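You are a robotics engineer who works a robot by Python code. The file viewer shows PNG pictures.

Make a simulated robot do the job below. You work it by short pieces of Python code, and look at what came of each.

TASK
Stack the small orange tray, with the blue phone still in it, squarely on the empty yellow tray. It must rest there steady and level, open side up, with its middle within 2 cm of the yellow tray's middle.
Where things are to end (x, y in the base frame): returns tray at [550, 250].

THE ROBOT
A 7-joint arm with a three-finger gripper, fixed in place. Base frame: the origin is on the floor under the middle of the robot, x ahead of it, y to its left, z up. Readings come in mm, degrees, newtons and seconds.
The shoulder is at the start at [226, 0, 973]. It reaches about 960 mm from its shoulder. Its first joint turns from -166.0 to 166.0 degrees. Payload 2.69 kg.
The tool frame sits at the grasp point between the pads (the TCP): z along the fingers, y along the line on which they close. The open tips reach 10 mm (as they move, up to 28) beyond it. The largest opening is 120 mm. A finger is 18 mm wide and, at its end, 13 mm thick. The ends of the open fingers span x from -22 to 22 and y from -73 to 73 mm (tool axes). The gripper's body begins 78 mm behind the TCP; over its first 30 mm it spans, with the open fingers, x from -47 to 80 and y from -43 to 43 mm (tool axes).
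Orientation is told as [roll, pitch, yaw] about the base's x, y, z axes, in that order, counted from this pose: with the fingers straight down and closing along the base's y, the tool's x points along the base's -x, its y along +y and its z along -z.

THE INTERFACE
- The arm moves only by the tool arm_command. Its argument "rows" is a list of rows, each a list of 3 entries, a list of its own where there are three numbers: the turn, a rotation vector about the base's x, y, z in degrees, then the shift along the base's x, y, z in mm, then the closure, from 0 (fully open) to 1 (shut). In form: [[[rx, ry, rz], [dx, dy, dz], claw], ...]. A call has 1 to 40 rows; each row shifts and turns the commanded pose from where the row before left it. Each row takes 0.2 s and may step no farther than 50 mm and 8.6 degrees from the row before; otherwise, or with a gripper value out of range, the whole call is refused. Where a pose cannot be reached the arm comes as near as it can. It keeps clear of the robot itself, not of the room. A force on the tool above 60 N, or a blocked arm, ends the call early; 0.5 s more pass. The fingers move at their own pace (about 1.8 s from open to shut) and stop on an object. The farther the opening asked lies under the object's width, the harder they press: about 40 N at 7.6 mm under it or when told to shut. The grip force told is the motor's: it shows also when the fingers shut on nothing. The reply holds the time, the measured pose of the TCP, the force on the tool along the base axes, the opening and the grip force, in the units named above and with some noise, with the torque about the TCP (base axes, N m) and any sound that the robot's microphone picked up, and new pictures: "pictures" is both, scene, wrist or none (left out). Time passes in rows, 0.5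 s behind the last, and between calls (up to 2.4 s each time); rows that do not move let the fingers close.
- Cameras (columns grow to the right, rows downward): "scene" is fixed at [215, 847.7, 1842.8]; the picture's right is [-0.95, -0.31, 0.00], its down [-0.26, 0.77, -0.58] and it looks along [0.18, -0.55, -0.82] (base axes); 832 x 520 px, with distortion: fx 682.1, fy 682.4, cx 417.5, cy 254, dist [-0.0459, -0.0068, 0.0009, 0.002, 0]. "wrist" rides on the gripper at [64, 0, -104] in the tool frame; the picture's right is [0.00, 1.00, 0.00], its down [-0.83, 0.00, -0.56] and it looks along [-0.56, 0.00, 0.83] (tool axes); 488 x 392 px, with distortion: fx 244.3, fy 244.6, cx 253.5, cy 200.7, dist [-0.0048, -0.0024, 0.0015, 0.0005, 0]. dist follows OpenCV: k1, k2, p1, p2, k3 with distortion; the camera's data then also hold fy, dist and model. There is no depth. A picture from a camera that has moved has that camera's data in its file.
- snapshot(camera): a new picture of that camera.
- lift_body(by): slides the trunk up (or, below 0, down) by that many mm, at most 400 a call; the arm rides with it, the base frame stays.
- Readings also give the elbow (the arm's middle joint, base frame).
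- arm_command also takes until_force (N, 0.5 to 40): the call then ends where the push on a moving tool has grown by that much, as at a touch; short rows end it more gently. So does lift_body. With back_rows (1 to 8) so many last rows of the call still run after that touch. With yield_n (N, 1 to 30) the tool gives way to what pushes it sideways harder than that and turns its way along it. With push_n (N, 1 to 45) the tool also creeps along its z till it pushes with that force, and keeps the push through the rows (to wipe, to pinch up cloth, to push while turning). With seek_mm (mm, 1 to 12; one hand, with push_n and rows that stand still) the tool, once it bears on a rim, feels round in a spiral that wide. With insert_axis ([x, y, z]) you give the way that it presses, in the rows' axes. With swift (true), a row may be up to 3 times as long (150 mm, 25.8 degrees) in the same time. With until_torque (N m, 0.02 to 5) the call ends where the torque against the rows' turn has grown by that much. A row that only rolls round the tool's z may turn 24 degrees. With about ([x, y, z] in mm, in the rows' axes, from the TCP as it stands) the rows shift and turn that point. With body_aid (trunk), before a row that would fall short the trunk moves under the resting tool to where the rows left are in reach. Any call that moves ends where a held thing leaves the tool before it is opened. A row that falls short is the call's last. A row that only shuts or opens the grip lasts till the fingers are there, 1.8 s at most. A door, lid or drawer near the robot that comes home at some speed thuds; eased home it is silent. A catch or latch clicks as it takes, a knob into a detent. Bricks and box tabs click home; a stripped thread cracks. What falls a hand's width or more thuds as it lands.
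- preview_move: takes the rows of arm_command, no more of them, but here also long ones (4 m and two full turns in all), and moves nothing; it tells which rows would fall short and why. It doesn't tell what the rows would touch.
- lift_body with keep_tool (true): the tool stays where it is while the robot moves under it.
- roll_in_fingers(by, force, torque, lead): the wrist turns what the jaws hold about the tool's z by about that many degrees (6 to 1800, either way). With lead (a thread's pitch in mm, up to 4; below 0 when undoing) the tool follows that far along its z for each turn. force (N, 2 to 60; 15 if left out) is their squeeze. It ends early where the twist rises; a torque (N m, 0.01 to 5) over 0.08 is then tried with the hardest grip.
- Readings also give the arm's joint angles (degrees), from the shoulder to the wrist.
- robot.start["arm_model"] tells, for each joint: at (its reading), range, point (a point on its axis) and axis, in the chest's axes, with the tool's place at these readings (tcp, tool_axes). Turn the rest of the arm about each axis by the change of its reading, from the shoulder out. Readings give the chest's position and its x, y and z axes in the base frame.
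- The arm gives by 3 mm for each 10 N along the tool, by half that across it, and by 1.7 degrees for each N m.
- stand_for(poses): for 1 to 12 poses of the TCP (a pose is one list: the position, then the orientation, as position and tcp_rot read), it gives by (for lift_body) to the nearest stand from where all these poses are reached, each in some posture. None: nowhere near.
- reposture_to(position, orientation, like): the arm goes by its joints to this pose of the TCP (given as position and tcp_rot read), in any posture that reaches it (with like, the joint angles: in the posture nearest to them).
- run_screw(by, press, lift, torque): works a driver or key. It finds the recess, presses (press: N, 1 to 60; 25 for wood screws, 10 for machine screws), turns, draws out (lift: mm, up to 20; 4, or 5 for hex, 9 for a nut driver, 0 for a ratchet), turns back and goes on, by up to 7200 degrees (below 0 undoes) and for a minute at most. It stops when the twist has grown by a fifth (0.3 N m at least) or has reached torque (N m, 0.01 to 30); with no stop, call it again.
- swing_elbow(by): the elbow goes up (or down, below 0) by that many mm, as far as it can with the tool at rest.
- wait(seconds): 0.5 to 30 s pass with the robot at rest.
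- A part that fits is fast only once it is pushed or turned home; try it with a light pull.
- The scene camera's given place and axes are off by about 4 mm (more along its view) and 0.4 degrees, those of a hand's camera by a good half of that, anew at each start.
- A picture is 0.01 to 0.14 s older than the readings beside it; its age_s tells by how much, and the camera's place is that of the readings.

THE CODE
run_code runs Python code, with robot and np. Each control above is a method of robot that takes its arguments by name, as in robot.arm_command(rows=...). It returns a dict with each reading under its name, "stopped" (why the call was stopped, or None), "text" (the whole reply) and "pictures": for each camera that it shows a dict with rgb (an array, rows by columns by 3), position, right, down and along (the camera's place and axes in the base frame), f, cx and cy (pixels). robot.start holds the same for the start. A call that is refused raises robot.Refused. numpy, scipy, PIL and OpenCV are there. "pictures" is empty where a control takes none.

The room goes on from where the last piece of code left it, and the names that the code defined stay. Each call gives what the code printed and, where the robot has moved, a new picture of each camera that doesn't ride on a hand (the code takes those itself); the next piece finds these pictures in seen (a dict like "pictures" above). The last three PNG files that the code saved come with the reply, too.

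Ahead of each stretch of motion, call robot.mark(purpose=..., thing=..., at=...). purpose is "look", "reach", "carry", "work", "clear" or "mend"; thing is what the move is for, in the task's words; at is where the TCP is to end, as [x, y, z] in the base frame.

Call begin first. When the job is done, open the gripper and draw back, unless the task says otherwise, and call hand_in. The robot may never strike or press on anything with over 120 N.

Request:
begin()

```text
The code runs in /workdir/runs/start0.
t: 0.0
position: [558.8, 68.7, 1024.6]
tcp_rot: [-0.1, 0.0, 0.0]
ft_force: [0.2, -0.2, 0.0]
wrist_torque: [0.01, 0.02, -0.03]
width: 120.0
gripper_force: 0.1
joint angles: [-78.8, 114.2, 56.5, 115.3, -127.6, -106.2, -49.5]
elbow: [313.7, 306.1, 1137.4]
trunk travel left (down, up): [-550.0, 63.0]
chest position: [126.0, 0.4, 973.2]
chest axes: [[1.0, 0.0, 0.0], [0.0, 1.0, 0.0], [0.0, 0.0, 1.0]]
at 0 s; pictures: scene
```

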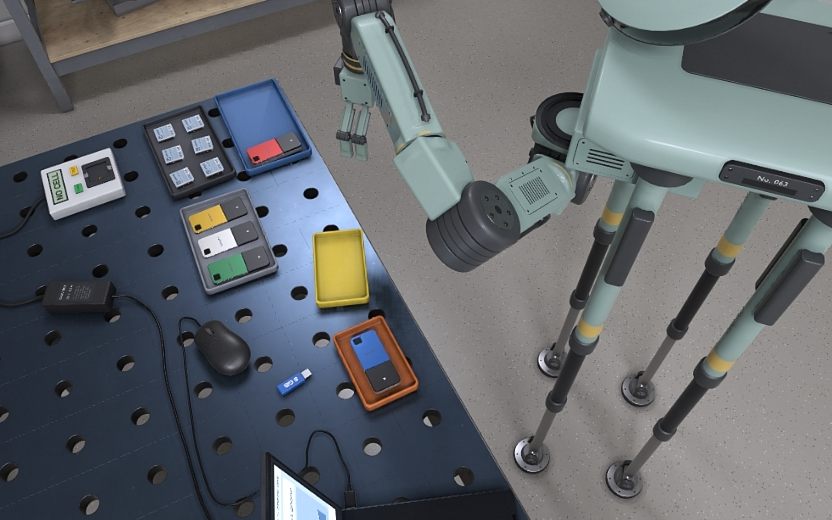

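```python
from PIL import Image
import cv2
print(robot.start.keys())
print(robot.start['text'])
print(robot.start['arm_model'])
p=robot.start['pictures']
for k,v in p.items():
    print(k,{a:b for a,b in v.items() if a!='rgb'})
sc=robot.snapshot(camera='scene'); print(sc['text'])
S=sc['pictures']['scene']
wr=robot.snapshot(camera='wrist'); print(wr['text'])
W=wr['pictures']['wrist']
print({a:b for a,b in W.items() if a!='rgb'})
Image.fromarray(S['rgb']).crop((280,210,450,430)).resize((170*5,220*5),Image.LANCZOS).save('crop.png')
Image.fromarray(W['rgb']).resize((488*2,392*2),Image.LANCZOS).save('wrist.png')
```

```text
dict_keys(['stopped', 'text', 't', 'position', 'tcp_rot', 'ft_force', 'wrist_torque', 'width', 'gripper_force', 'joint angles', 'elbow', 'trunk travel left (down, up)', 'chest position', 'chest axes', 'pictures', 'arm_model'])
t: 0.0
position: [558.8, 68.7, 1024.6]
tcp_rot: [-0.1, 0.0, 0.0]
ft_force: [0.2, -0.2, 0.0]
wrist_torque: [0.01, 0.02, -0.03]
width: 120.0
gripper_force: 0.1
joint angles: [-78.8, 114.2, 56.5, 115.3, -127.6, -106.2, -49.5]
elbow: [313.7, 306.1, 1137.4]
trunk travel left (down, up): [-550.0, 63.0]
chest position: [126.0, 0.4, 973.2]
chest axes: [[1.0, 0.0, 0.0], [0.0, 1.0, 0.0], [0.0, 0.0, 1.0]]
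{'at': [-78.77, 114.22, 56.48, 115.31, -127.64, -106.25, -49.5], 'range': [[-164.0, 164.0], [-66.0, 124.0], [-147.0, 147.0], [2.0, 147.0], [-164.0, 164.0], [-115.0, 115.0], [-172.0, 172.0]], 'point': [[100.0, 0.0, 100.0], [100.0, 0.0, 0.0], [119.2, 96.6, 44.3], [191.2, 308.5, 165.4], [280.4, 247.1, 218.4], [433.0, 68.3, 286.9], [433.0, 68.3, 216.9]], 'axis': [[0.0, 0.0, -1.0], [0.9808, -0.1948, 0.0], [0.1776, 0.8945, 0.4102], [0.6083, 0.2279, -0.7603], [0.6234, -0.7301, 0.2799], [-0.7605, -0.6493, 0.0002], [0.0, -0.0002, -1.0]], 'slides': [False, False, False, False, False, False, False], 'tcp': [433.0, 68.3, 51.5], 'tool_axes': [[-1.0, 0.0001, 0.0], [0.0001, 1.0, -0.0002], [0.0, -0.0002, -1.0]]}
scene {'position': array([ 215. ,  847.7, 1842.8]), 'right': array([-0.9495, -0.3137,  0.    ]), 'down': array([-0.2559,  0.7745, -0.5785]), 'along': array([ 0.1815, -0.5493, -0.8156]), 'f': 682.1, 'cx': 417.5, 'cy': 254.0, 'fy': 682.4, 'dist': array([-0.0459, -0.0068,  0.0009,  0.002 ,  0.    ]), 'model': 'radial', 'age_s': 0.031}
wrist {'position': array([ 495.4,   67.7, 1128.1]), 'right': array([-3.5e-03,  1.0e+00,  2.0e-04]), 'down': array([0.8308, 0.0028, 0.5566]), 'along': array([ 0.5566,  0.0021, -0.8307]), 'f': 244.3, 'cx': 253.5, 'cy': 200.7, 'fy': 244.6, 'dist': array([-0.0048, -0.0024,  0.0015,  0.0005,  0.    ]), 'model': 'radial', 'age_s': 0.026}
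taken
taken
{'position': array([ 495.4,   67.7, 1128.1]), 'right': array([-3.5e-03,  1.0e+00,  2.0e-04]), 'down': array([0.8308, 0.0028, 0.5566]), 'along': array([ 0.5566,  0.0021, -0.8307]), 'f': 244.3, 'cx': 253.5, 'cy': 200.7, 'fy': 244.6, 'dist': array([-0.0048, -0.0024,  0.0015,  0.0005,  0.    ]), 'model': 'radial', 'age_s': 0.026}
at 0 s; pictures: crop.png, wrist.png
```

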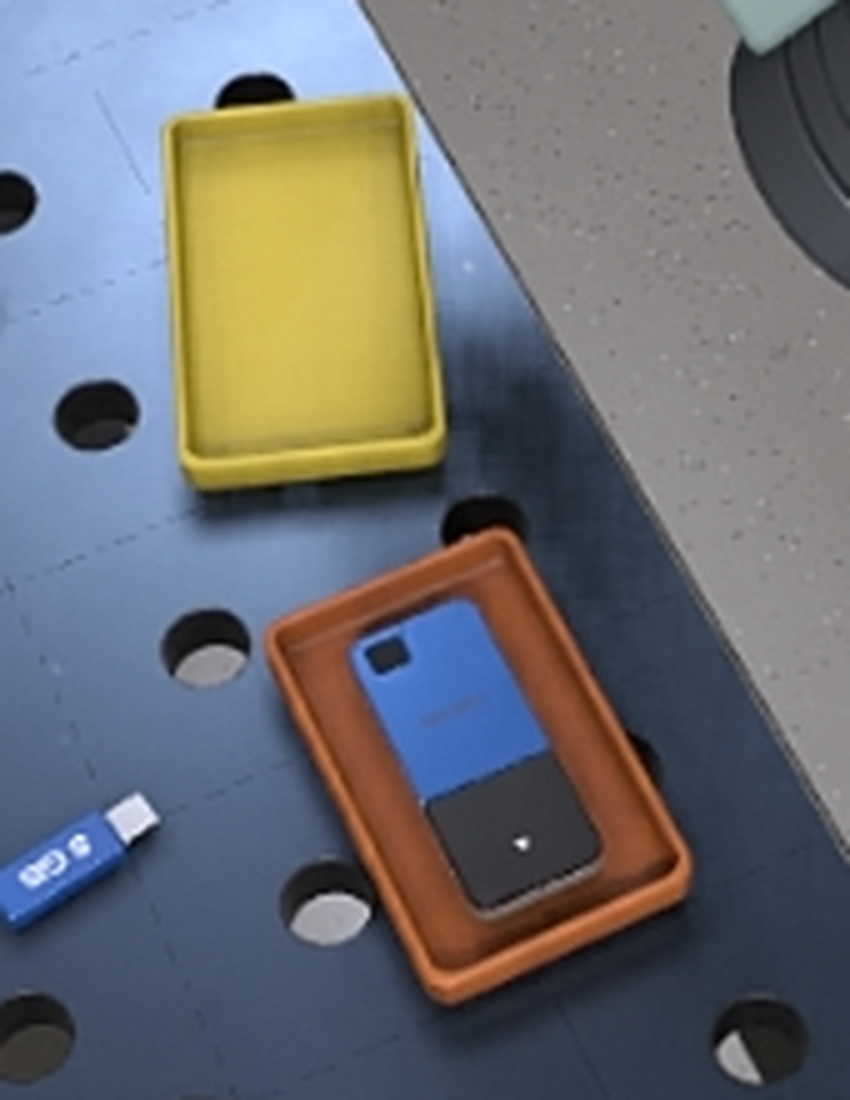

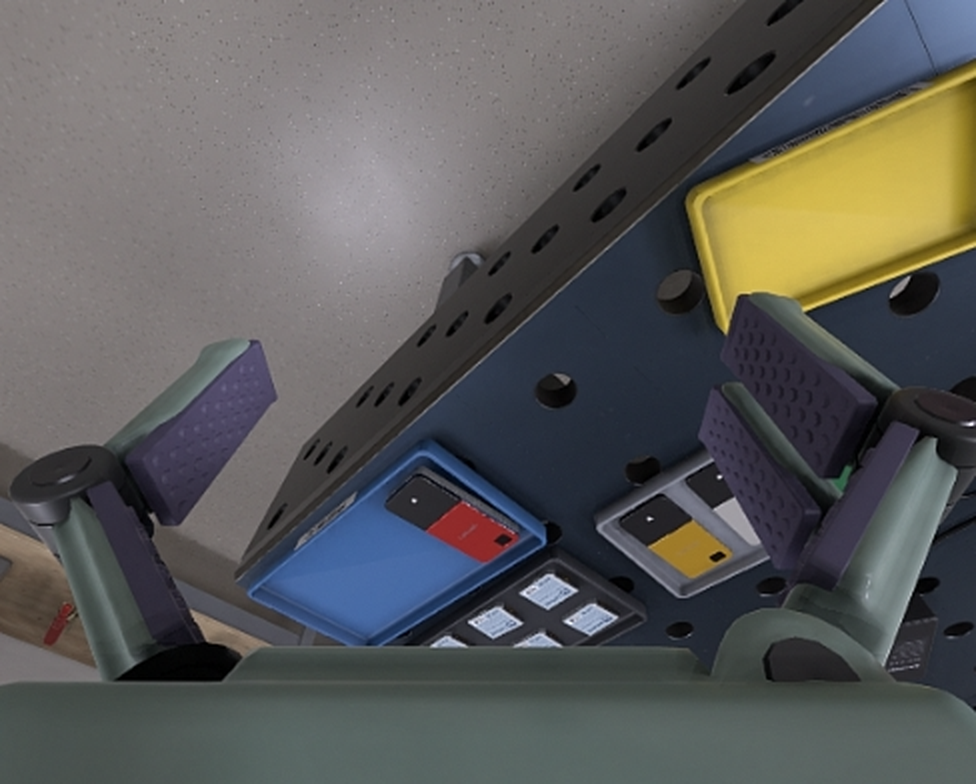

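```python
def K(c): return np.array([[c['f'],0,c['cx']],[0,c['fy'],c['cy']],[0,0,1.]])
def Rm(c): return np.array([c['right'],c['down'],c['along']],float)
def ray(c,uv):
    n=cv2.undistortPoints(np.array([[uv]],float),K(c),np.array(c['dist'],float))[0,0]
    d=Rm(c).T@np.array([n[0],n[1],1]); return d/np.linalg.norm(d)
def onz(c,uv,z):
    d=ray(c,uv); o=np.array(c['position'],float); return o+d*(z-o[2])/d[2]
def proj(c,P):
    P=np.atleast_2d(np.array(P,float)); q=(Rm(c)@(P-c['position']).T).T
    return cv2.projectPoints(q,np.zeros(3),np.zeros(3),K(c),np.array(c['dist'],float))[0][:,0]
def tri(obs):
    A=np.zeros((3,3));b=np.zeros(3)
    for c,uv in obs:
        d=ray(c,uv);M=np.eye(3)-np.outer(d,d);A+=M;b+=M@c['position']
    P=np.linalg.solve(A,b)
    return P,[float(np.linalg.norm(np.cross(P-c['position'],ray(c,uv)))) for c,uv in obs]
def zoom(c,box,s,name,pts=None):
    im=Image.fromarray(c['rgb']).crop(box).resize(((box[2]-box[0])*s,(box[3]-box[1])*s),Image.BICUBIC)
    a=np.array(im)
    for x in range((box[0]+9)//10*10,box[2],10):
        X=int((x-box[0]+.5)*s); cv2.line(a,(X,0),(X,8),(255,255,255),1); cv2.putText(a,str(x),(X-12,20),0,.35,(255,255,255),1)
    for y in range((box[1]+9)//10*10,box[3],10):
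        Y=int((y-box[1]+.5)*s); cv2.line(a,(0,Y),(8,Y),(255,255,255),1); cv2.putText(a,str(y),(10,Y+4),0,.35,(255,255,255),1)
    if pts is not None:
        for poly in pts:
            q=((np.array(poly)-[box[0],box[1]]+.5)*s)
            cv2.polylines(a,[np.round(q*16).astype(np.int32)],True,(0,255,0),1,cv2.LINE_AA,4)
    Image.fromarray(a).save(name)
# averaged stills
def avg(cam,n=6):
    L=[robot.snapshot(camera=cam)['pictures'][cam] for i in range(n)]
    c=dict(L[-1]); c['rgb']=np.mean([l['rgb'] for l in L],0).round().astype(np.uint8); return c
S=avg('scene');W=avg('wrist')
pairs={'hole1':((311,193),(278,195)),'hole2':((331,229),(340,145.5)),'hole3':((299,293),(457,146.5)),'ycornerA':((360.5,230),(345,96)),'redcam':((253,159),(251,271))}
for k,(a,b) in pairs.items(): print(k,*tri([(S,a),(W,b)]))
zoom(S,(295,215,385,320),10,'a.png')
zoom(S,(325,305,430,420),10,'b.png')
zoom(W,(320,10,488,180),6,'c.png')
```

```text
hole1 [676.96412149 102.24300349 843.11793546] [0.18122408126963827, 0.18122408126983872]
hole2 [604.88796714 172.8658191  845.8199087 ] [0.9919204866518522, 0.9919204866518961]
hole3 [605.56559479 317.59081603 843.52801914] [0.5526804472139062, 0.5526804472140798]
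ycornerA [548.10014011 164.19894353 855.07682881] [2.0845513085060383, 2.0845513085060268]
redcam [817.45350722  65.08256443 855.37959097] [0.8649738948363126, 0.8649738948361149]
at 0 s; pictures: a.png, b.png, c.png
```

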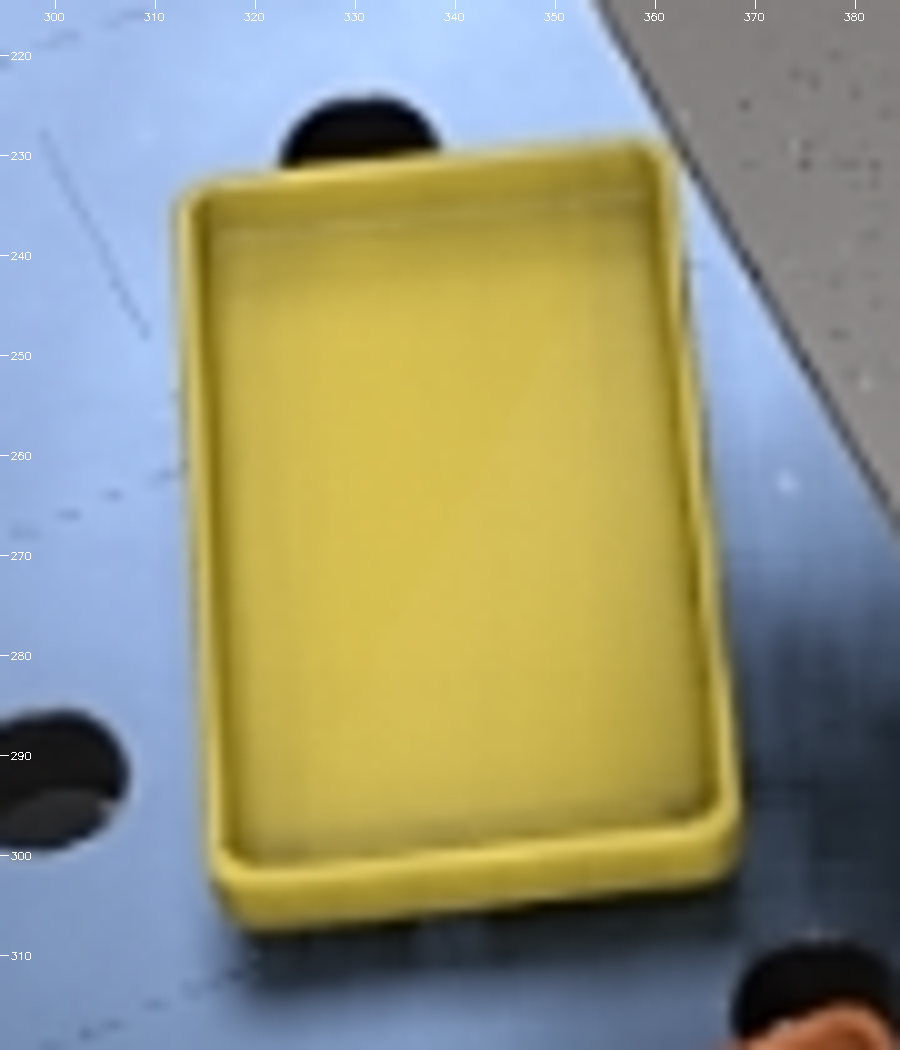

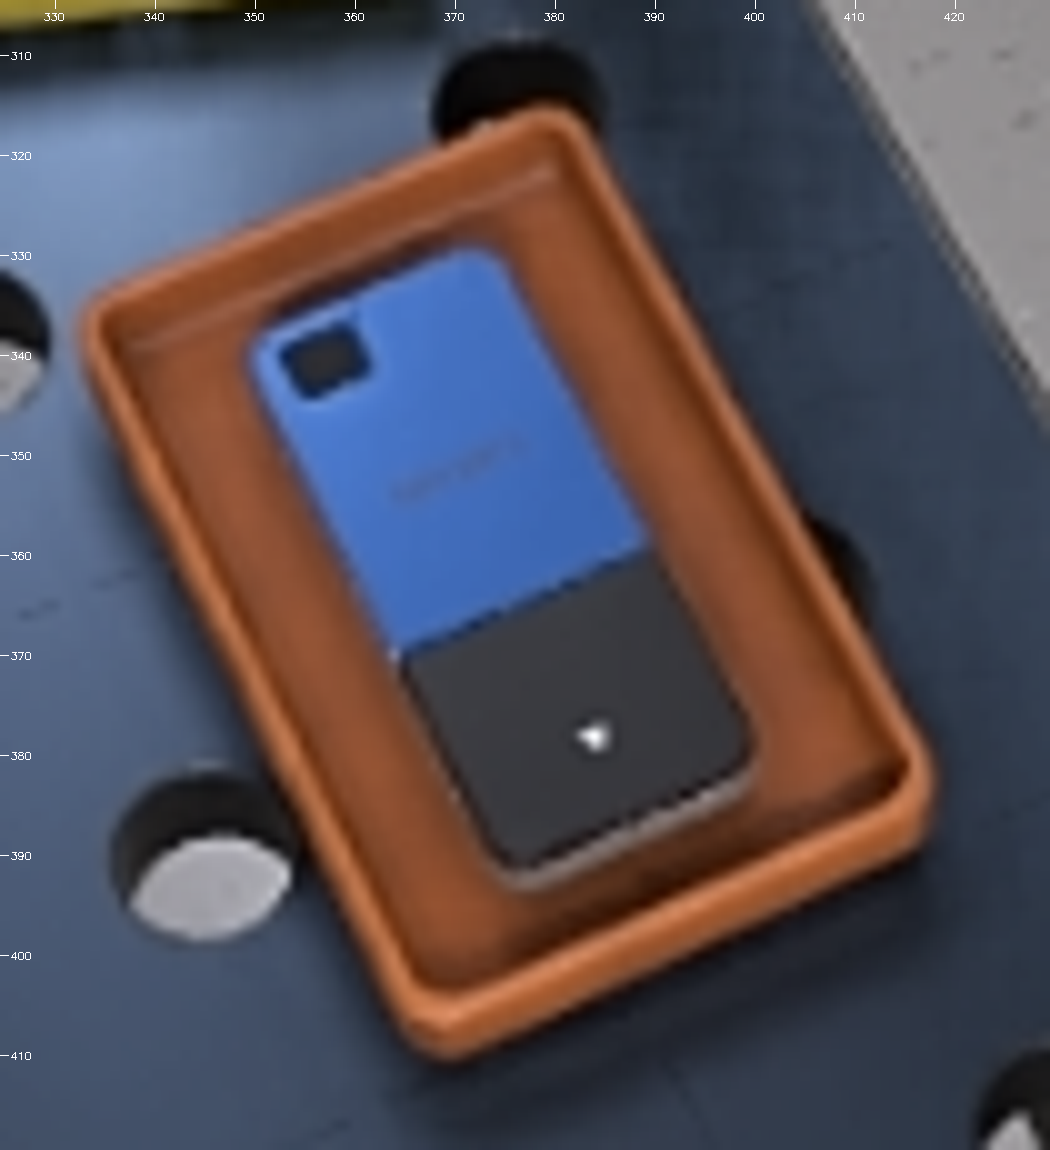

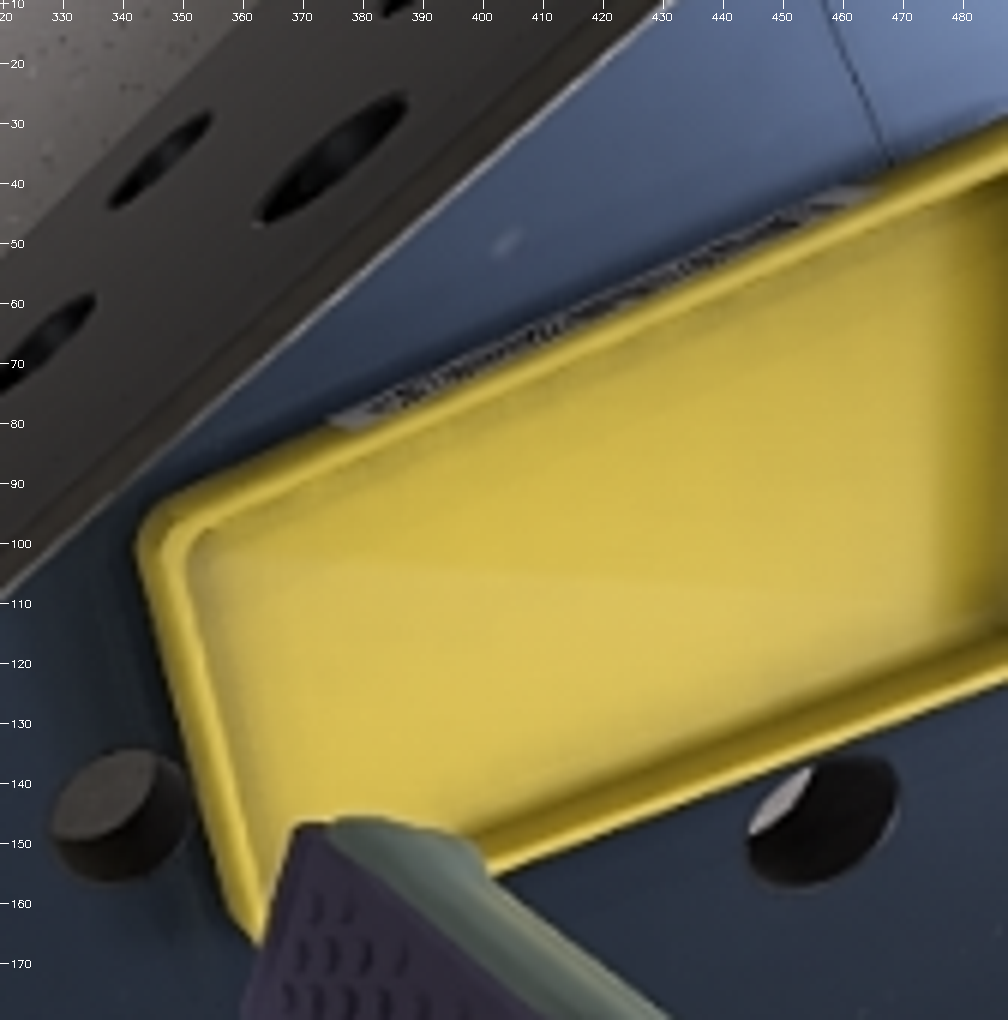

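```python
Y=[(312,233),(362,227.5),(369,297),(315.5,303)]
O=[(331.3,334.5),(381,313.5),(419.3,384),(366,408.7)]
def rect(P):
    P=np.array(P); c=P.mean(0)
    w=((P[1]-P[0])+(P[2]-P[3]))/2; l=((P[3]-P[0])+(P[2]-P[1]))/2
    return c.round(1),round(np.linalg.norm(w),1),round(np.linalg.norm(l),1),round(np.degrees(np.arctan2(-w[1],-w[0])),1),round(np.degrees(np.arctan2(l[1],l[0]))-90,1)
for z in (855,860,865,870):
    print(z,rect([onz(S,u,z) for u in Y]),rect([onz(S,u,z) for u in O]))
print(tri([(S,(360.7,229.3)),(W,(349.5,98))]))
print(tri([(S,(313.5,234)),(W,(362,168))]))
# wall height from near face
for top,bot in [((342,299.5),(343,305.3)),((393,395.5),(393,400))]:
    for z in (856,860,864,868):
        P=onz(S,top,z); print(z,proj(S,[P[0],P[1],843]),bot)
holes=[(311,193),(299,293),(321,339.5),(345,389.5),(372,447),(431.5,418),(262,364),(203,390),(279.5,250),(463,477),(223,444),(286,417)]
for h in holes: print(h,onz(S,h,843).round(1))
```

```text
855 (array([558.4, 245.6, 855. ]), np.float64(91.2), np.float64(149.9), np.float64(26.0), np.float64(25.6)) (array([436.4, 399.9, 855. ]), np.float64(90.7), np.float64(142.8), np.float64(44.8), np.float64(44.5))
860 (array([556.6, 248.7, 860. ]), np.float64(90.7), np.float64(149.2), np.float64(26.0), np.float64(25.6)) (array([435.3, 402.1, 860. ]), np.float64(90.2), np.float64(142.1), np.float64(44.8), np.float64(44.5))
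865 (array([554.9, 251.7, 865. ]), np.float64(90.2), np.float64(148.4), np.float64(26.0), np.float64(25.6)) (array([434.2, 404.4, 865. ]), np.float64(89.8), np.float64(141.4), np.float64(44.8), np.float64(44.5))
870 (array([553.2, 254.8, 870. ]), np.float64(89.8), np.float64(147.6), np.float64(26.0), np.float64(25.6)) (array([433.1, 406.7, 870. ]), np.float64(89.3), np.float64(140.6), np.float64(44.8), np.float64(44.5))
(array([547.58830026, 166.8041433 , 861.17224532]), [0.8073883347555953, 0.8073883347557452])
(array([627.5480584 , 200.98535046, 857.59250842]), [0.35924119157803236, 0.3592411915779619])
856 [[342.67048951 303.45146411]] (343, 305.3)
860 [[342.88361177 304.68362116]] (343, 305.3)
864 [[343.09728495 305.91876347]] (343, 305.3)
868 [[343.311511   307.15690072]] (343, 305.3)
856 [[393.23676547 398.8718829 ]] (393, 400)
860 [[393.31388259 399.91913251]] (393, 400)
864 [[393.39115448 400.96828755]] (393, 400)
868 [[393.46858157 402.01935247]] (393, 400)
(311, 193) [677.2 102.1 843. ]
(299, 293) [606.4 317.2 843. ]
(321, 339.5) [534.7 388.9 843. ]
(345, 389.5) [464.  459.1 843. ]
(372, 447) [391.1 533.  843. ]
(431.5, 418) [320.2 461.1 843. ]
(262, 364) [608.3 460.5 843. ]
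(203, 390) [677.8 531.8 843. ]
(279.5, 250) [677.5 244.2 843. ]
(463, 477) [248.9 533.4 843. ]
(223, 444) [606.6 600.6 843. ]
(286, 417) [533.7 530.6 843. ]
at 0 s; pictures: none, as the robot has not moved
```

```python
from scipy.spatial.transform import Rotation as Rot
W0=W;S0=S
def plan(p0,y0,p1,y1,c0,c1,n):
    s=np.linspace(0,1,n+1); s=s*s*(3-2*s)
    d=np.diff(s)
    return [[[0,0,float((y1-y0)*k)],[float(v) for v in (np.array(p1,float)-np.array(p0,float))*k],float(c0+(c1-c0)*t)] for k,t in zip(d,s[1:])]
p0=np.array(robot.start['position'])
rows=[[[0,0,-33],list(np.array([478,285,985])-p0),0],[[0,0,-12.4],[435-478,403-285,-35],0],[[0,0,0],[0,0,-85],0],[[0,0,0],[0,0,50],0],[[0,0,-19],[121,-153,0],0],[[0,0,0],[0,0,-30],0],[[0,0,0],[0,0,100],0]]
r=robot.preview_move(rows=rows);print(r['text'])
zoom(W,(40,150,170,280),8,'a.png')
zoom(W,(335,130,465,300),7,'b.png')
```

```text
every row is in reach
at 0 s; pictures: scene, a.png, b.png
```

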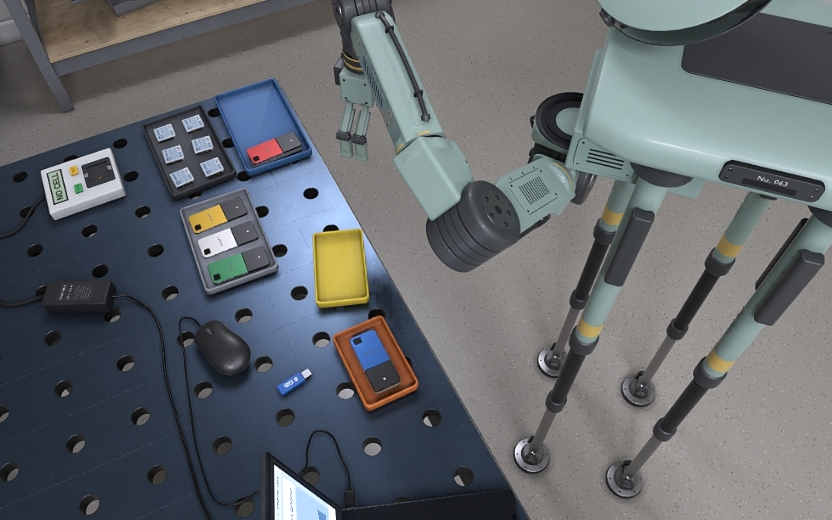

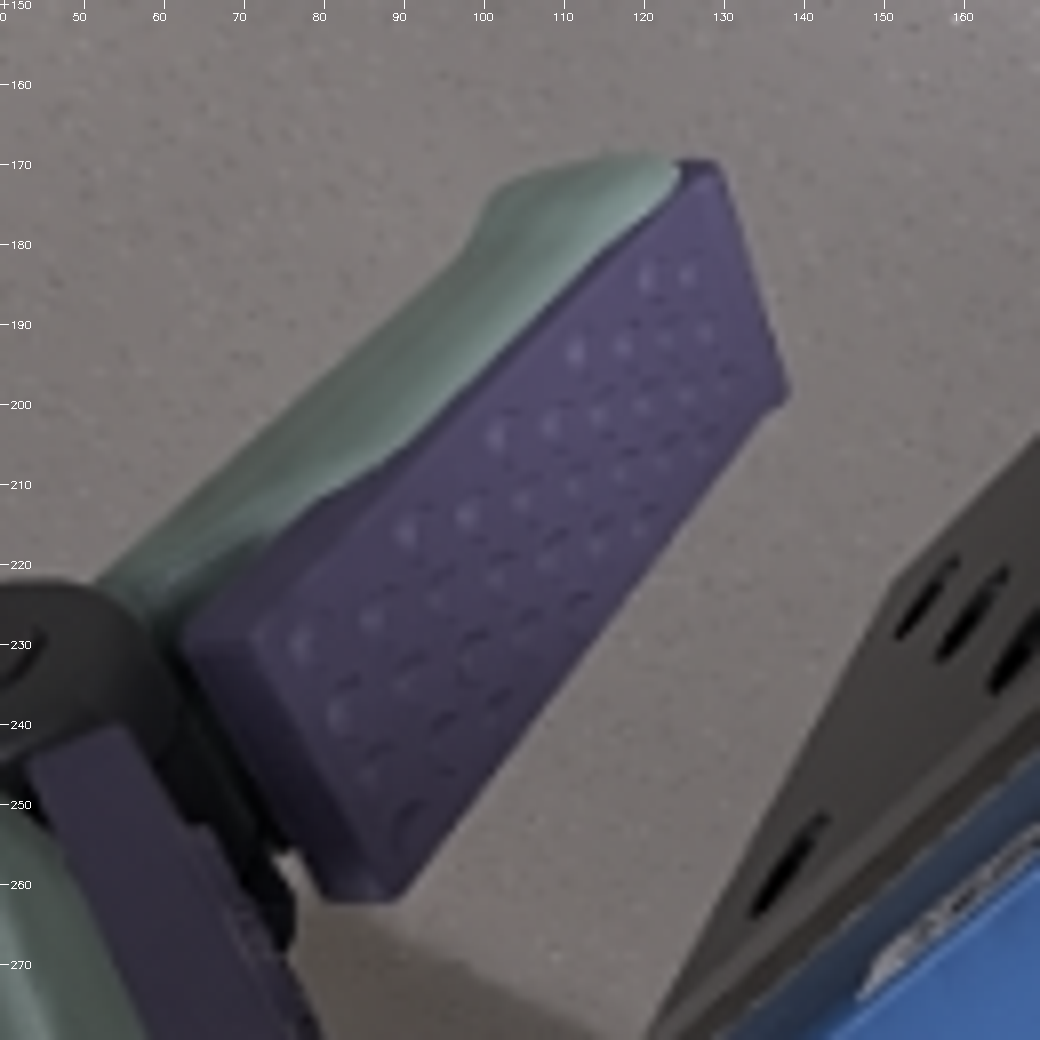

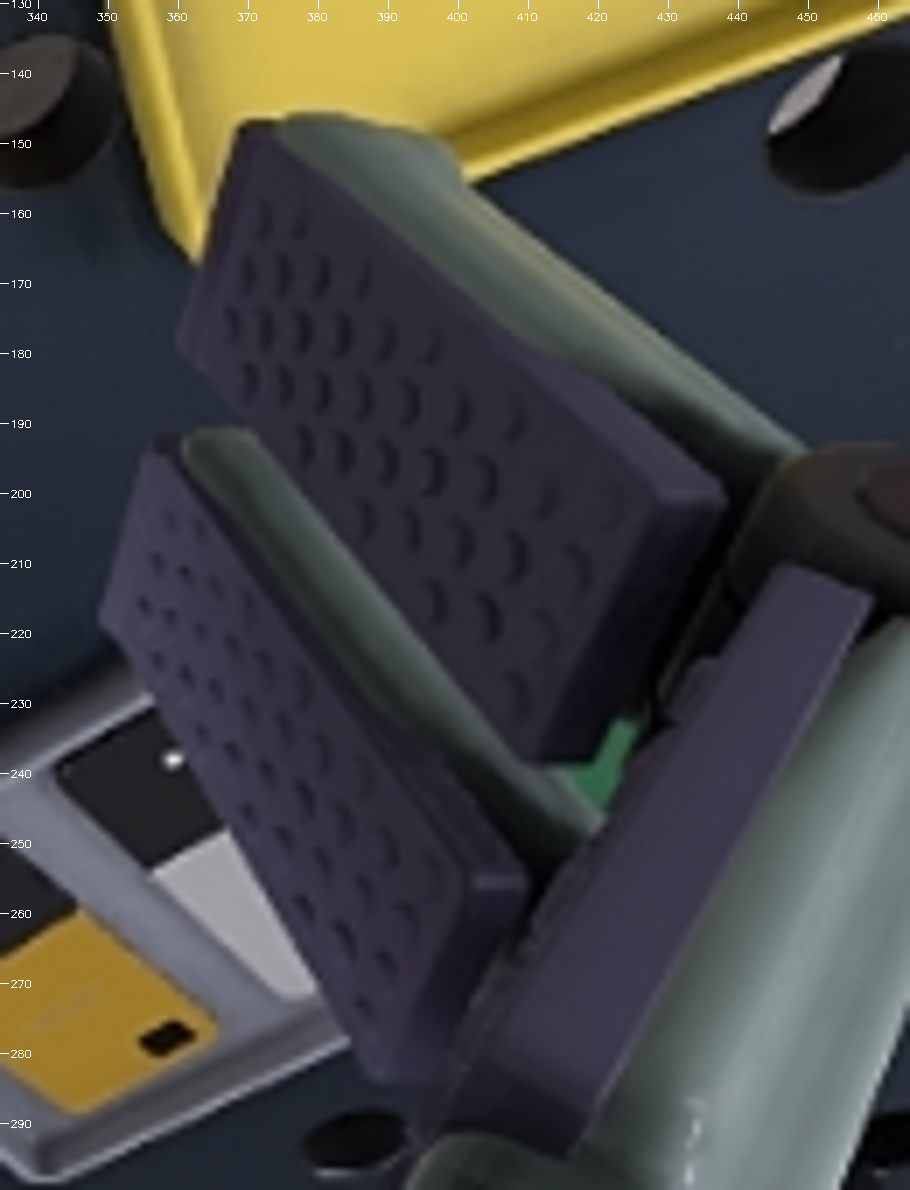

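```python
robot.mark(purpose='reach',thing='small orange tray',at=[435,403,868])
cmd=p0.copy(); yaw=0.0; claw=0.0
def go(p1,y1,c1,n,**kw):
    global cmd,yaw,claw
    r=robot.arm_command(rows=plan(cmd,yaw,p1,y1,claw,c1,n),**kw)
    cmd=np.array(p1,float);yaw=y1;claw=c1
    print(r['text']); return r
r1=go([468,315,972],-36,0.06,10)
W1=avg('wrist')
Image.fromarray(W1['rgb']).resize((488*2,392*2),Image.LANCZOS).save('wrist.png')
```

```text
t: 2.5
position: [466.4, 314.5, 972.1]
tcp_rot: [-0.3, -0.1, -36.1]
ft_force: [0.2, -0.5, -0.3]
wrist_torque: [0.0, 0.01, 0.01]
width: 113.2
gripper_force: 0.0
joint angles: [-112.9, 107.7, 64.6, 111.9, -117.0, -105.6, 29.4]
elbow: [126.3, 324.5, 1096.1]
joints allow a turn about the tool's z of: [140.0, -10.0]
trunk travel left (down, up): [-550.0, 63.0]
chest position: [126.4, -0.9, 971.8]
chest axes: [[1.0, 0.0, 0.0001], [0.0, 1.0, 0.0], [-0.0001, 0.0, 1.0]]
at 2 s; pictures: scene, wrist.png
```

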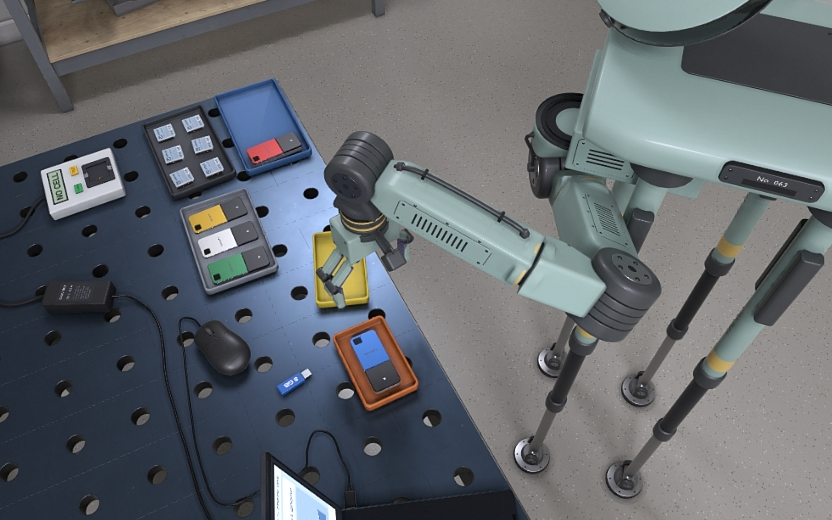

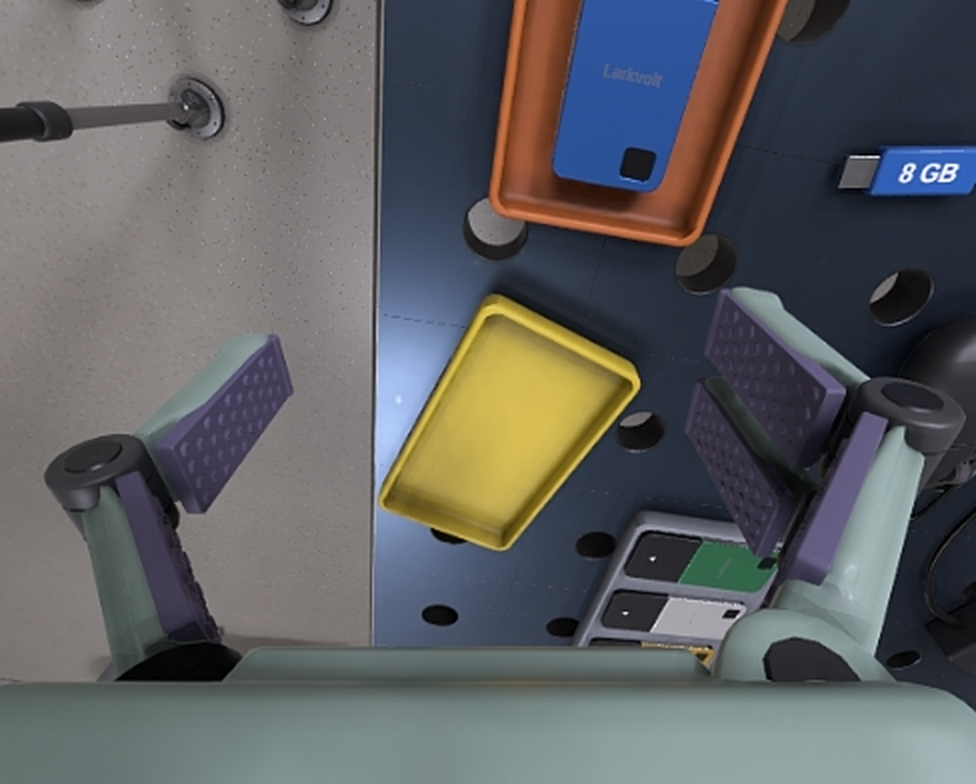

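```python
r2=go([435,403,935],-45.4,0.13,6)
W2=avg('wrist')
Image.fromarray(W2['rgb']).resize((488*2,392*2),Image.LANCZOS).save('wrist.png')
zoom(W1,(180,135,330,285),7,'a.png')
for c in (W0,W1,W2): print({a:b for a,b in c.items() if a in('position','right','down','along')})
```

```text
t: 4.3
position: [435.5, 402.2, 935.0]
tcp_rot: [0.1, -0.1, -45.2]
ft_force: [0.0, 0.1, -0.2]
wrist_torque: [0.0, -0.01, -0.01]
width: 104.8
gripper_force: 0.1
joint angles: [-118.0, 106.0, 72.3, 104.7, -110.5, -102.2, 53.8]
elbow: [94.3, 318.0, 1081.0]
joints allow a turn about the tool's z of: [120.0, -30.0]
trunk travel left (down, up): [-550.0, 63.0]
chest position: [126.4, -0.9, 971.7]
chest axes: [[1.0, 0.0, 0.0], [0.0, 1.0, 0.0], [0.0, 0.0, 1.0]]
{'position': array([ 495.4,   67.7, 1128.1]), 'right': array([-3.5e-03,  1.0e+00,  2.0e-04]), 'down': array([0.8308, 0.0028, 0.5566]), 'along': array([ 0.5566,  0.0021, -0.8307])}
{'position': array([ 415.7,  352.1, 1073.1]), 'right': array([ 0.5862,  0.8101, -0.0042]), 'down': array([ 0.6741, -0.4849,  0.5573]), 'along': array([ 0.4495, -0.3296, -0.8304])}
{'position': array([ 389.8,  447.4, 1037.5]), 'right': array([ 7.081e-01,  7.061e-01, -5.000e-04]), 'down': array([ 0.5862, -0.5875,  0.5579]), 'along': array([ 0.3937, -0.3954, -0.8299])}
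at 4 s; pictures: scene, wrist.png, a.png
```

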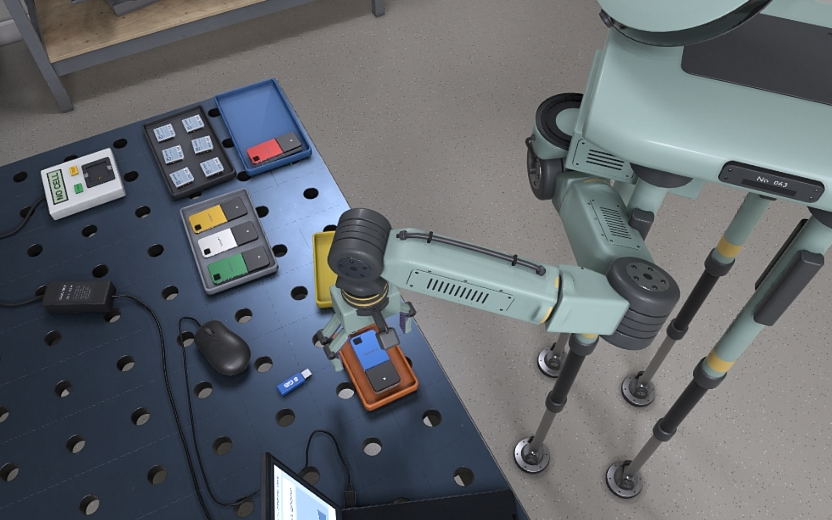

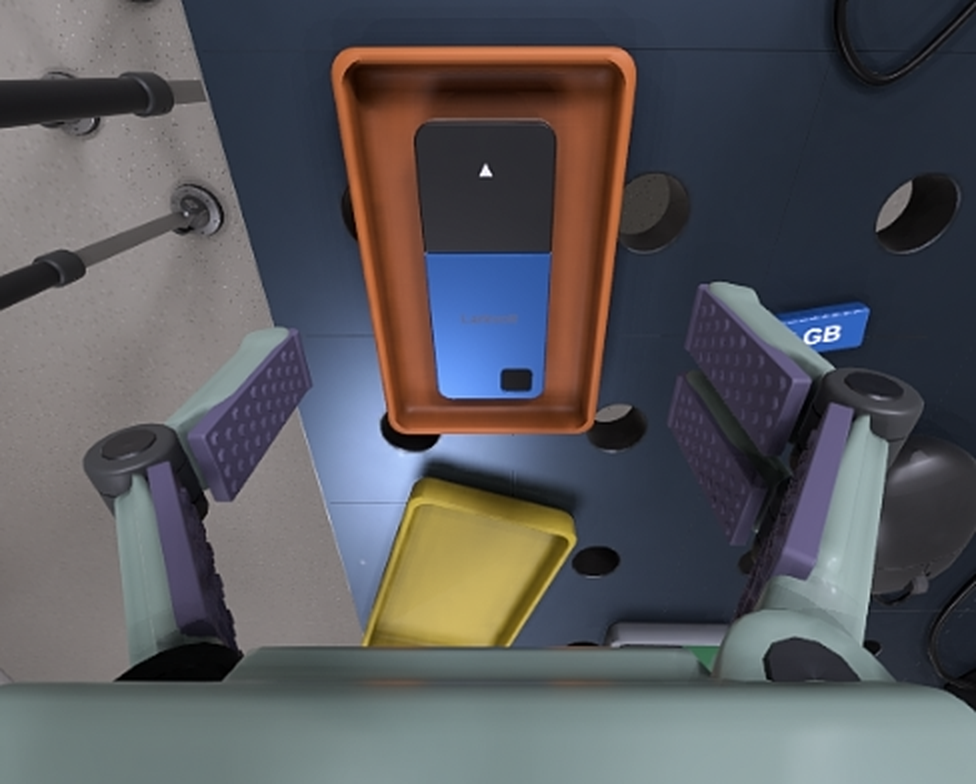

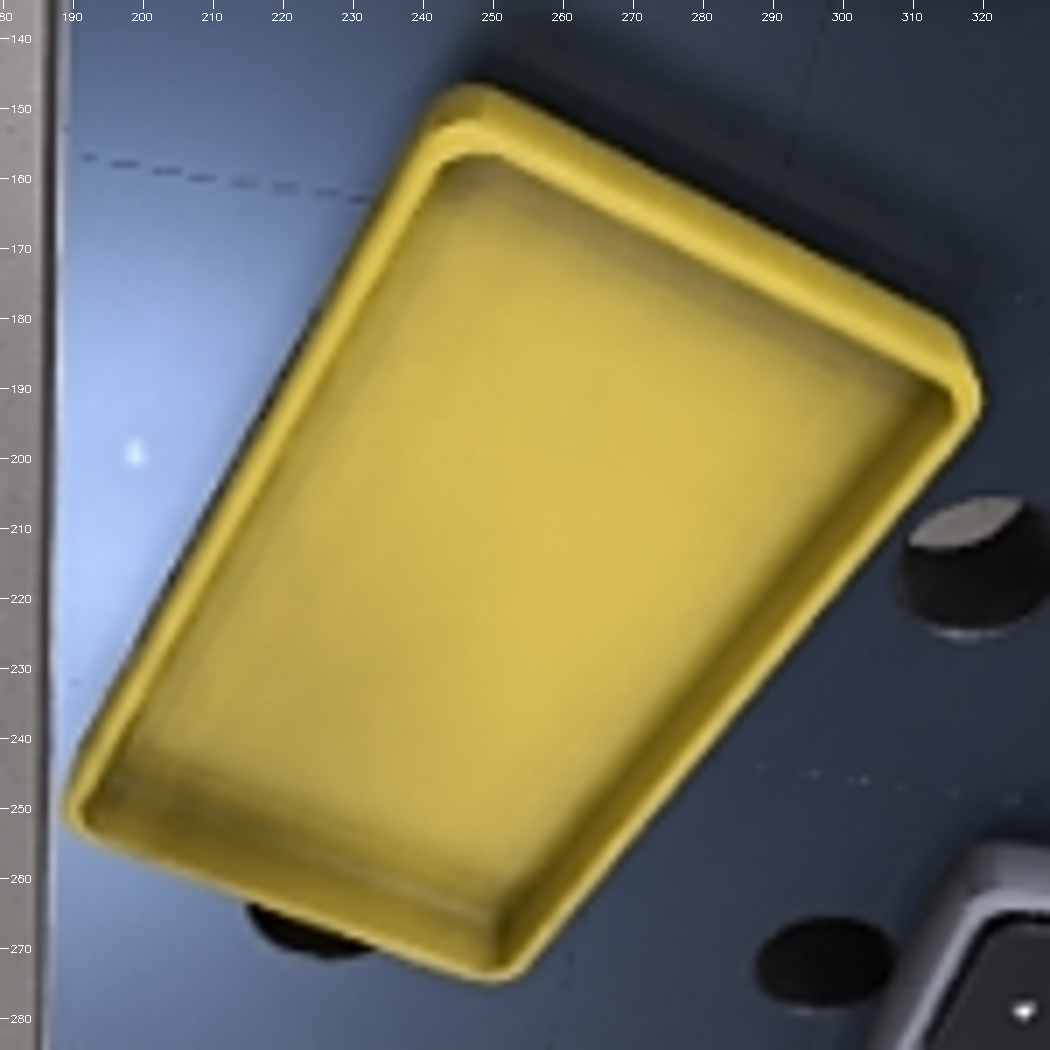

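```python
S2=avg('scene')
zoom(W2,(150,10,340,230),5,'a.png')
zoom(W2,(70,150,200,280),8,'b.png')
zoom(W2,(300,130,430,290),7,'c.png')
r=robot.snapshot(camera='wrist'); print(r.keys())
```

```text
dict_keys(['stopped', 'text', 'taken', 'pictures'])
at 4 s; pictures: a.png, b.png, c.png
```

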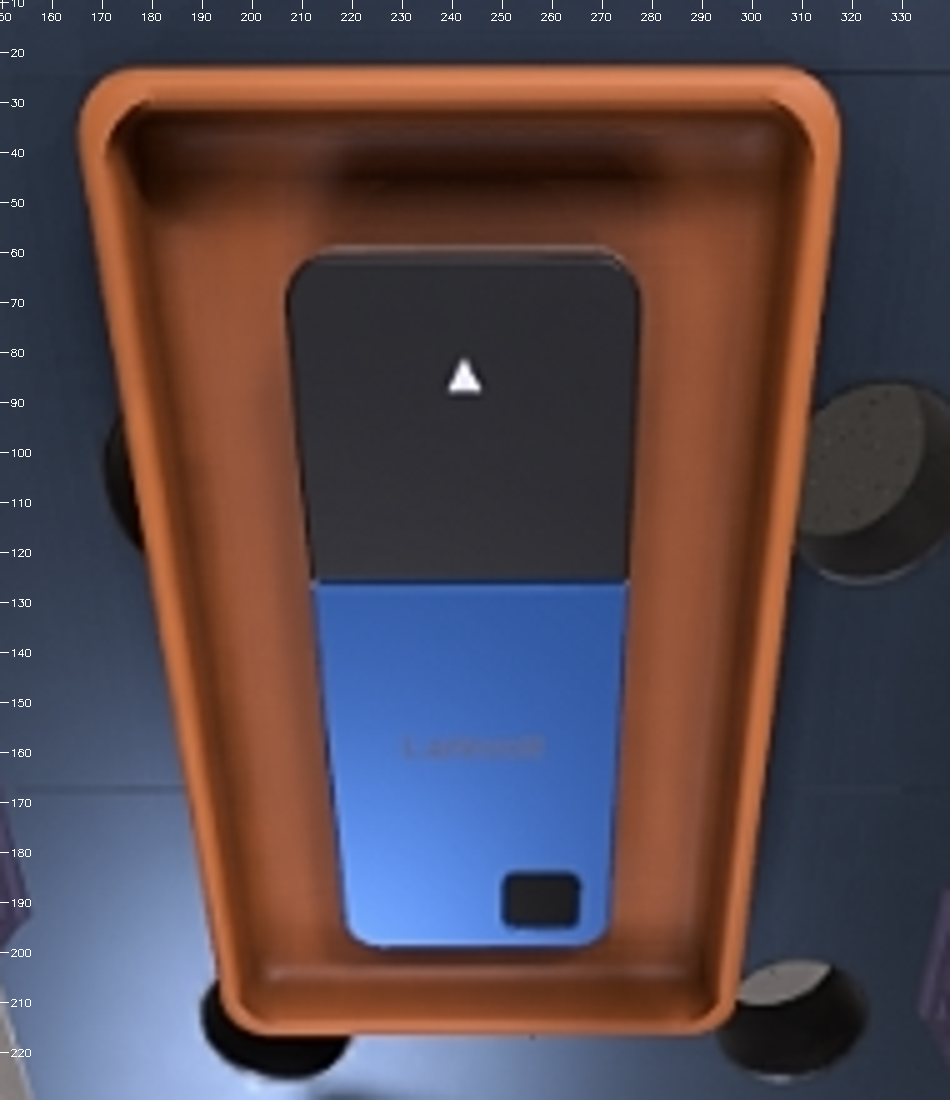

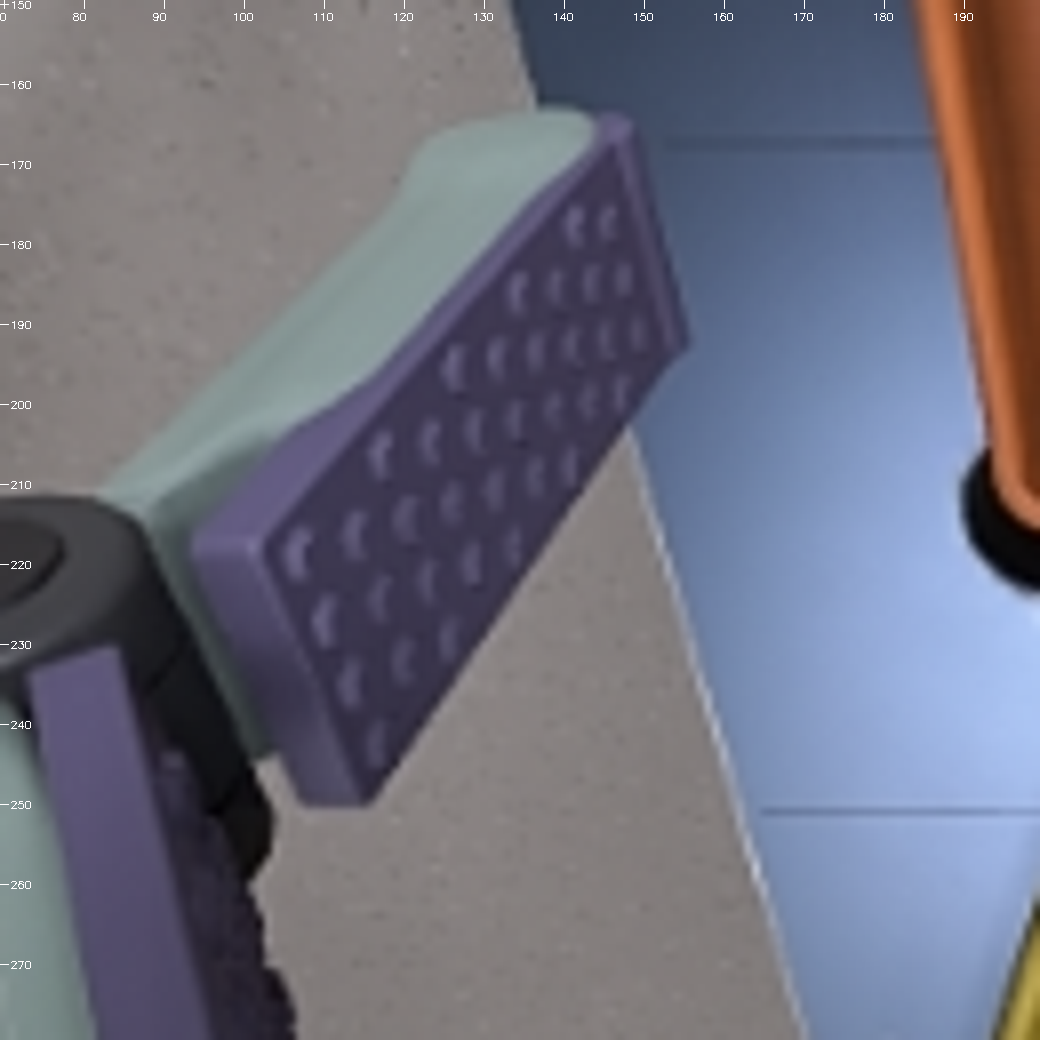

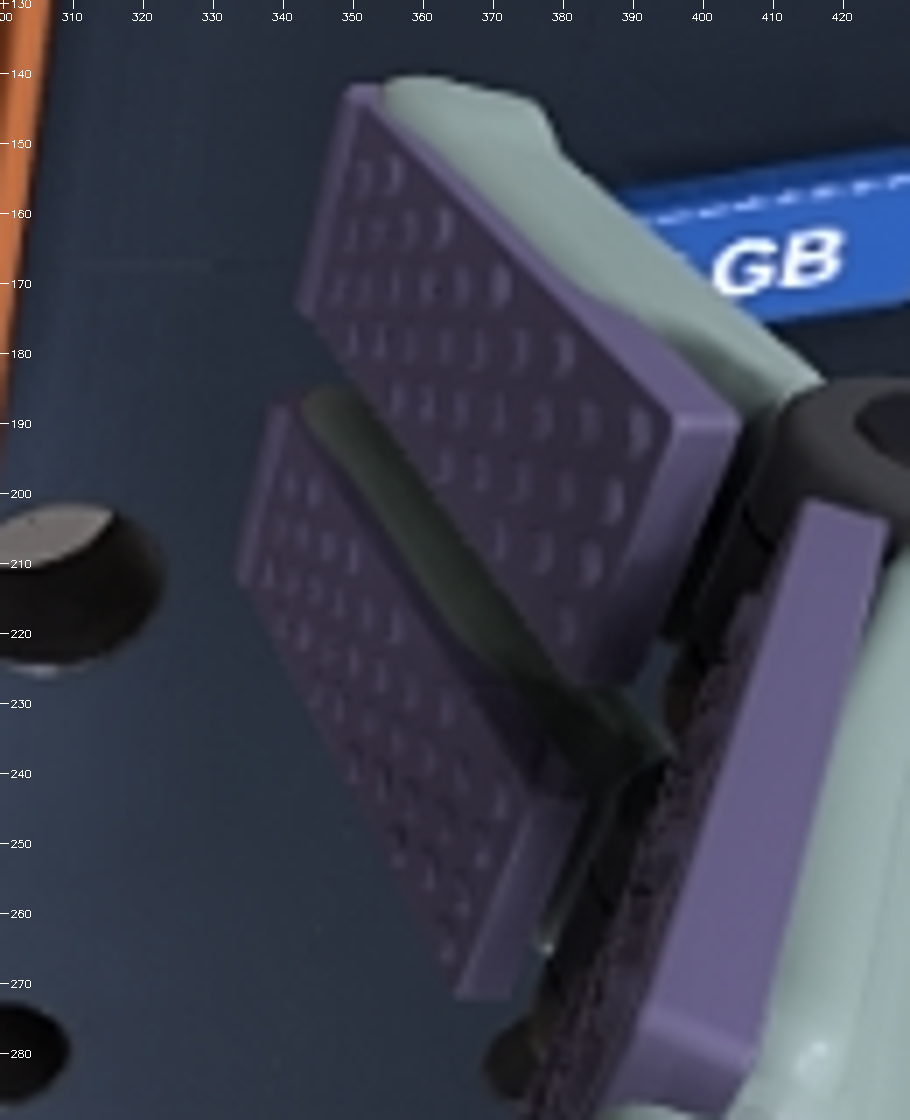

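```python
from scipy.optimize import least_squares
from scipy.ndimage import map_coordinates
from scipy.spatial import ConvexHull
# tool frame from a wrist camera's given pose
def toolR(rpy): return Rot.from_euler('xyz',rpy,degrees=True).as_matrix()@np.diag([-1,1,-1.])
reads={'W0':robot.start,'W1':r1,'W2':r2}
for k,c in (('W0',W0),('W1',W1),('W2',W2)):
    rd=reads[k];R=toolR(rd['tcp_rot'])
    print(k,(R.T@(c['position']-np.array(rd['position']))).round(1),(Rm(c)@R).round(4).tolist())
print({a:b for a,b in r2['pictures'].items()}.keys())
for i in range(3):
    c=robot.snapshot(camera='wrist')['pictures']['wrist'];print(c['position'],c['along'],c['right'])
for z in (858,862,866):
    print(z,rect([onz(W2,u,z) for u in [(192.7+2,216.5),(296.5,216.5),(319,22.7),(163.5,22.7)]][::1]))
```

```text
W0 [  63.4   -1.2 -103.5] [[0.0035, 1.0, -0.0019], [-0.8308, 0.0018, -0.5566], [-0.5566, 0.0035, 0.8307]]
W1 [  62.9   -0.  -101.1] [[0.0037, 0.9999, -0.001], [-0.8313, 0.0025, -0.5559], [-0.5559, 0.0029, 0.8314]]
W2 [  64.1   -0.4 -102.6] [[0.0021, 1.0, 0.0022], [-0.8309, 0.0029, -0.5564], [-0.5565, -0.0007, 0.8309]]
dict_keys([])
[ 389.8  447.4 1037.5] [ 0.3937 -0.3954 -0.8299] [ 7.081e-01  7.061e-01 -5.000e-04]
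[ 389.8  447.4 1037.5] [ 0.3937 -0.3954 -0.8299] [ 7.081e-01  7.061e-01 -5.000e-04]
[ 389.8  447.4 1037.5] [ 0.3937 -0.3954 -0.8299] [ 7.081e-01  7.061e-01 -5.000e-04]
858 (array([430.8, 395.8, 858. ]), np.float64(93.5), np.float64(145.6), np.float64(-135.1), np.float64(44.9))
862 (array([429.8, 396.9, 862. ]), np.float64(91.4), np.float64(142.4), np.float64(-135.1), np.float64(44.9))
866 (array([428.9, 398.1, 866. ]), np.float64(89.4), np.float64(139.1), np.float64(-135.1), np.float64(44.9))
at 4 s; pictures: none, as the robot has not moved
```

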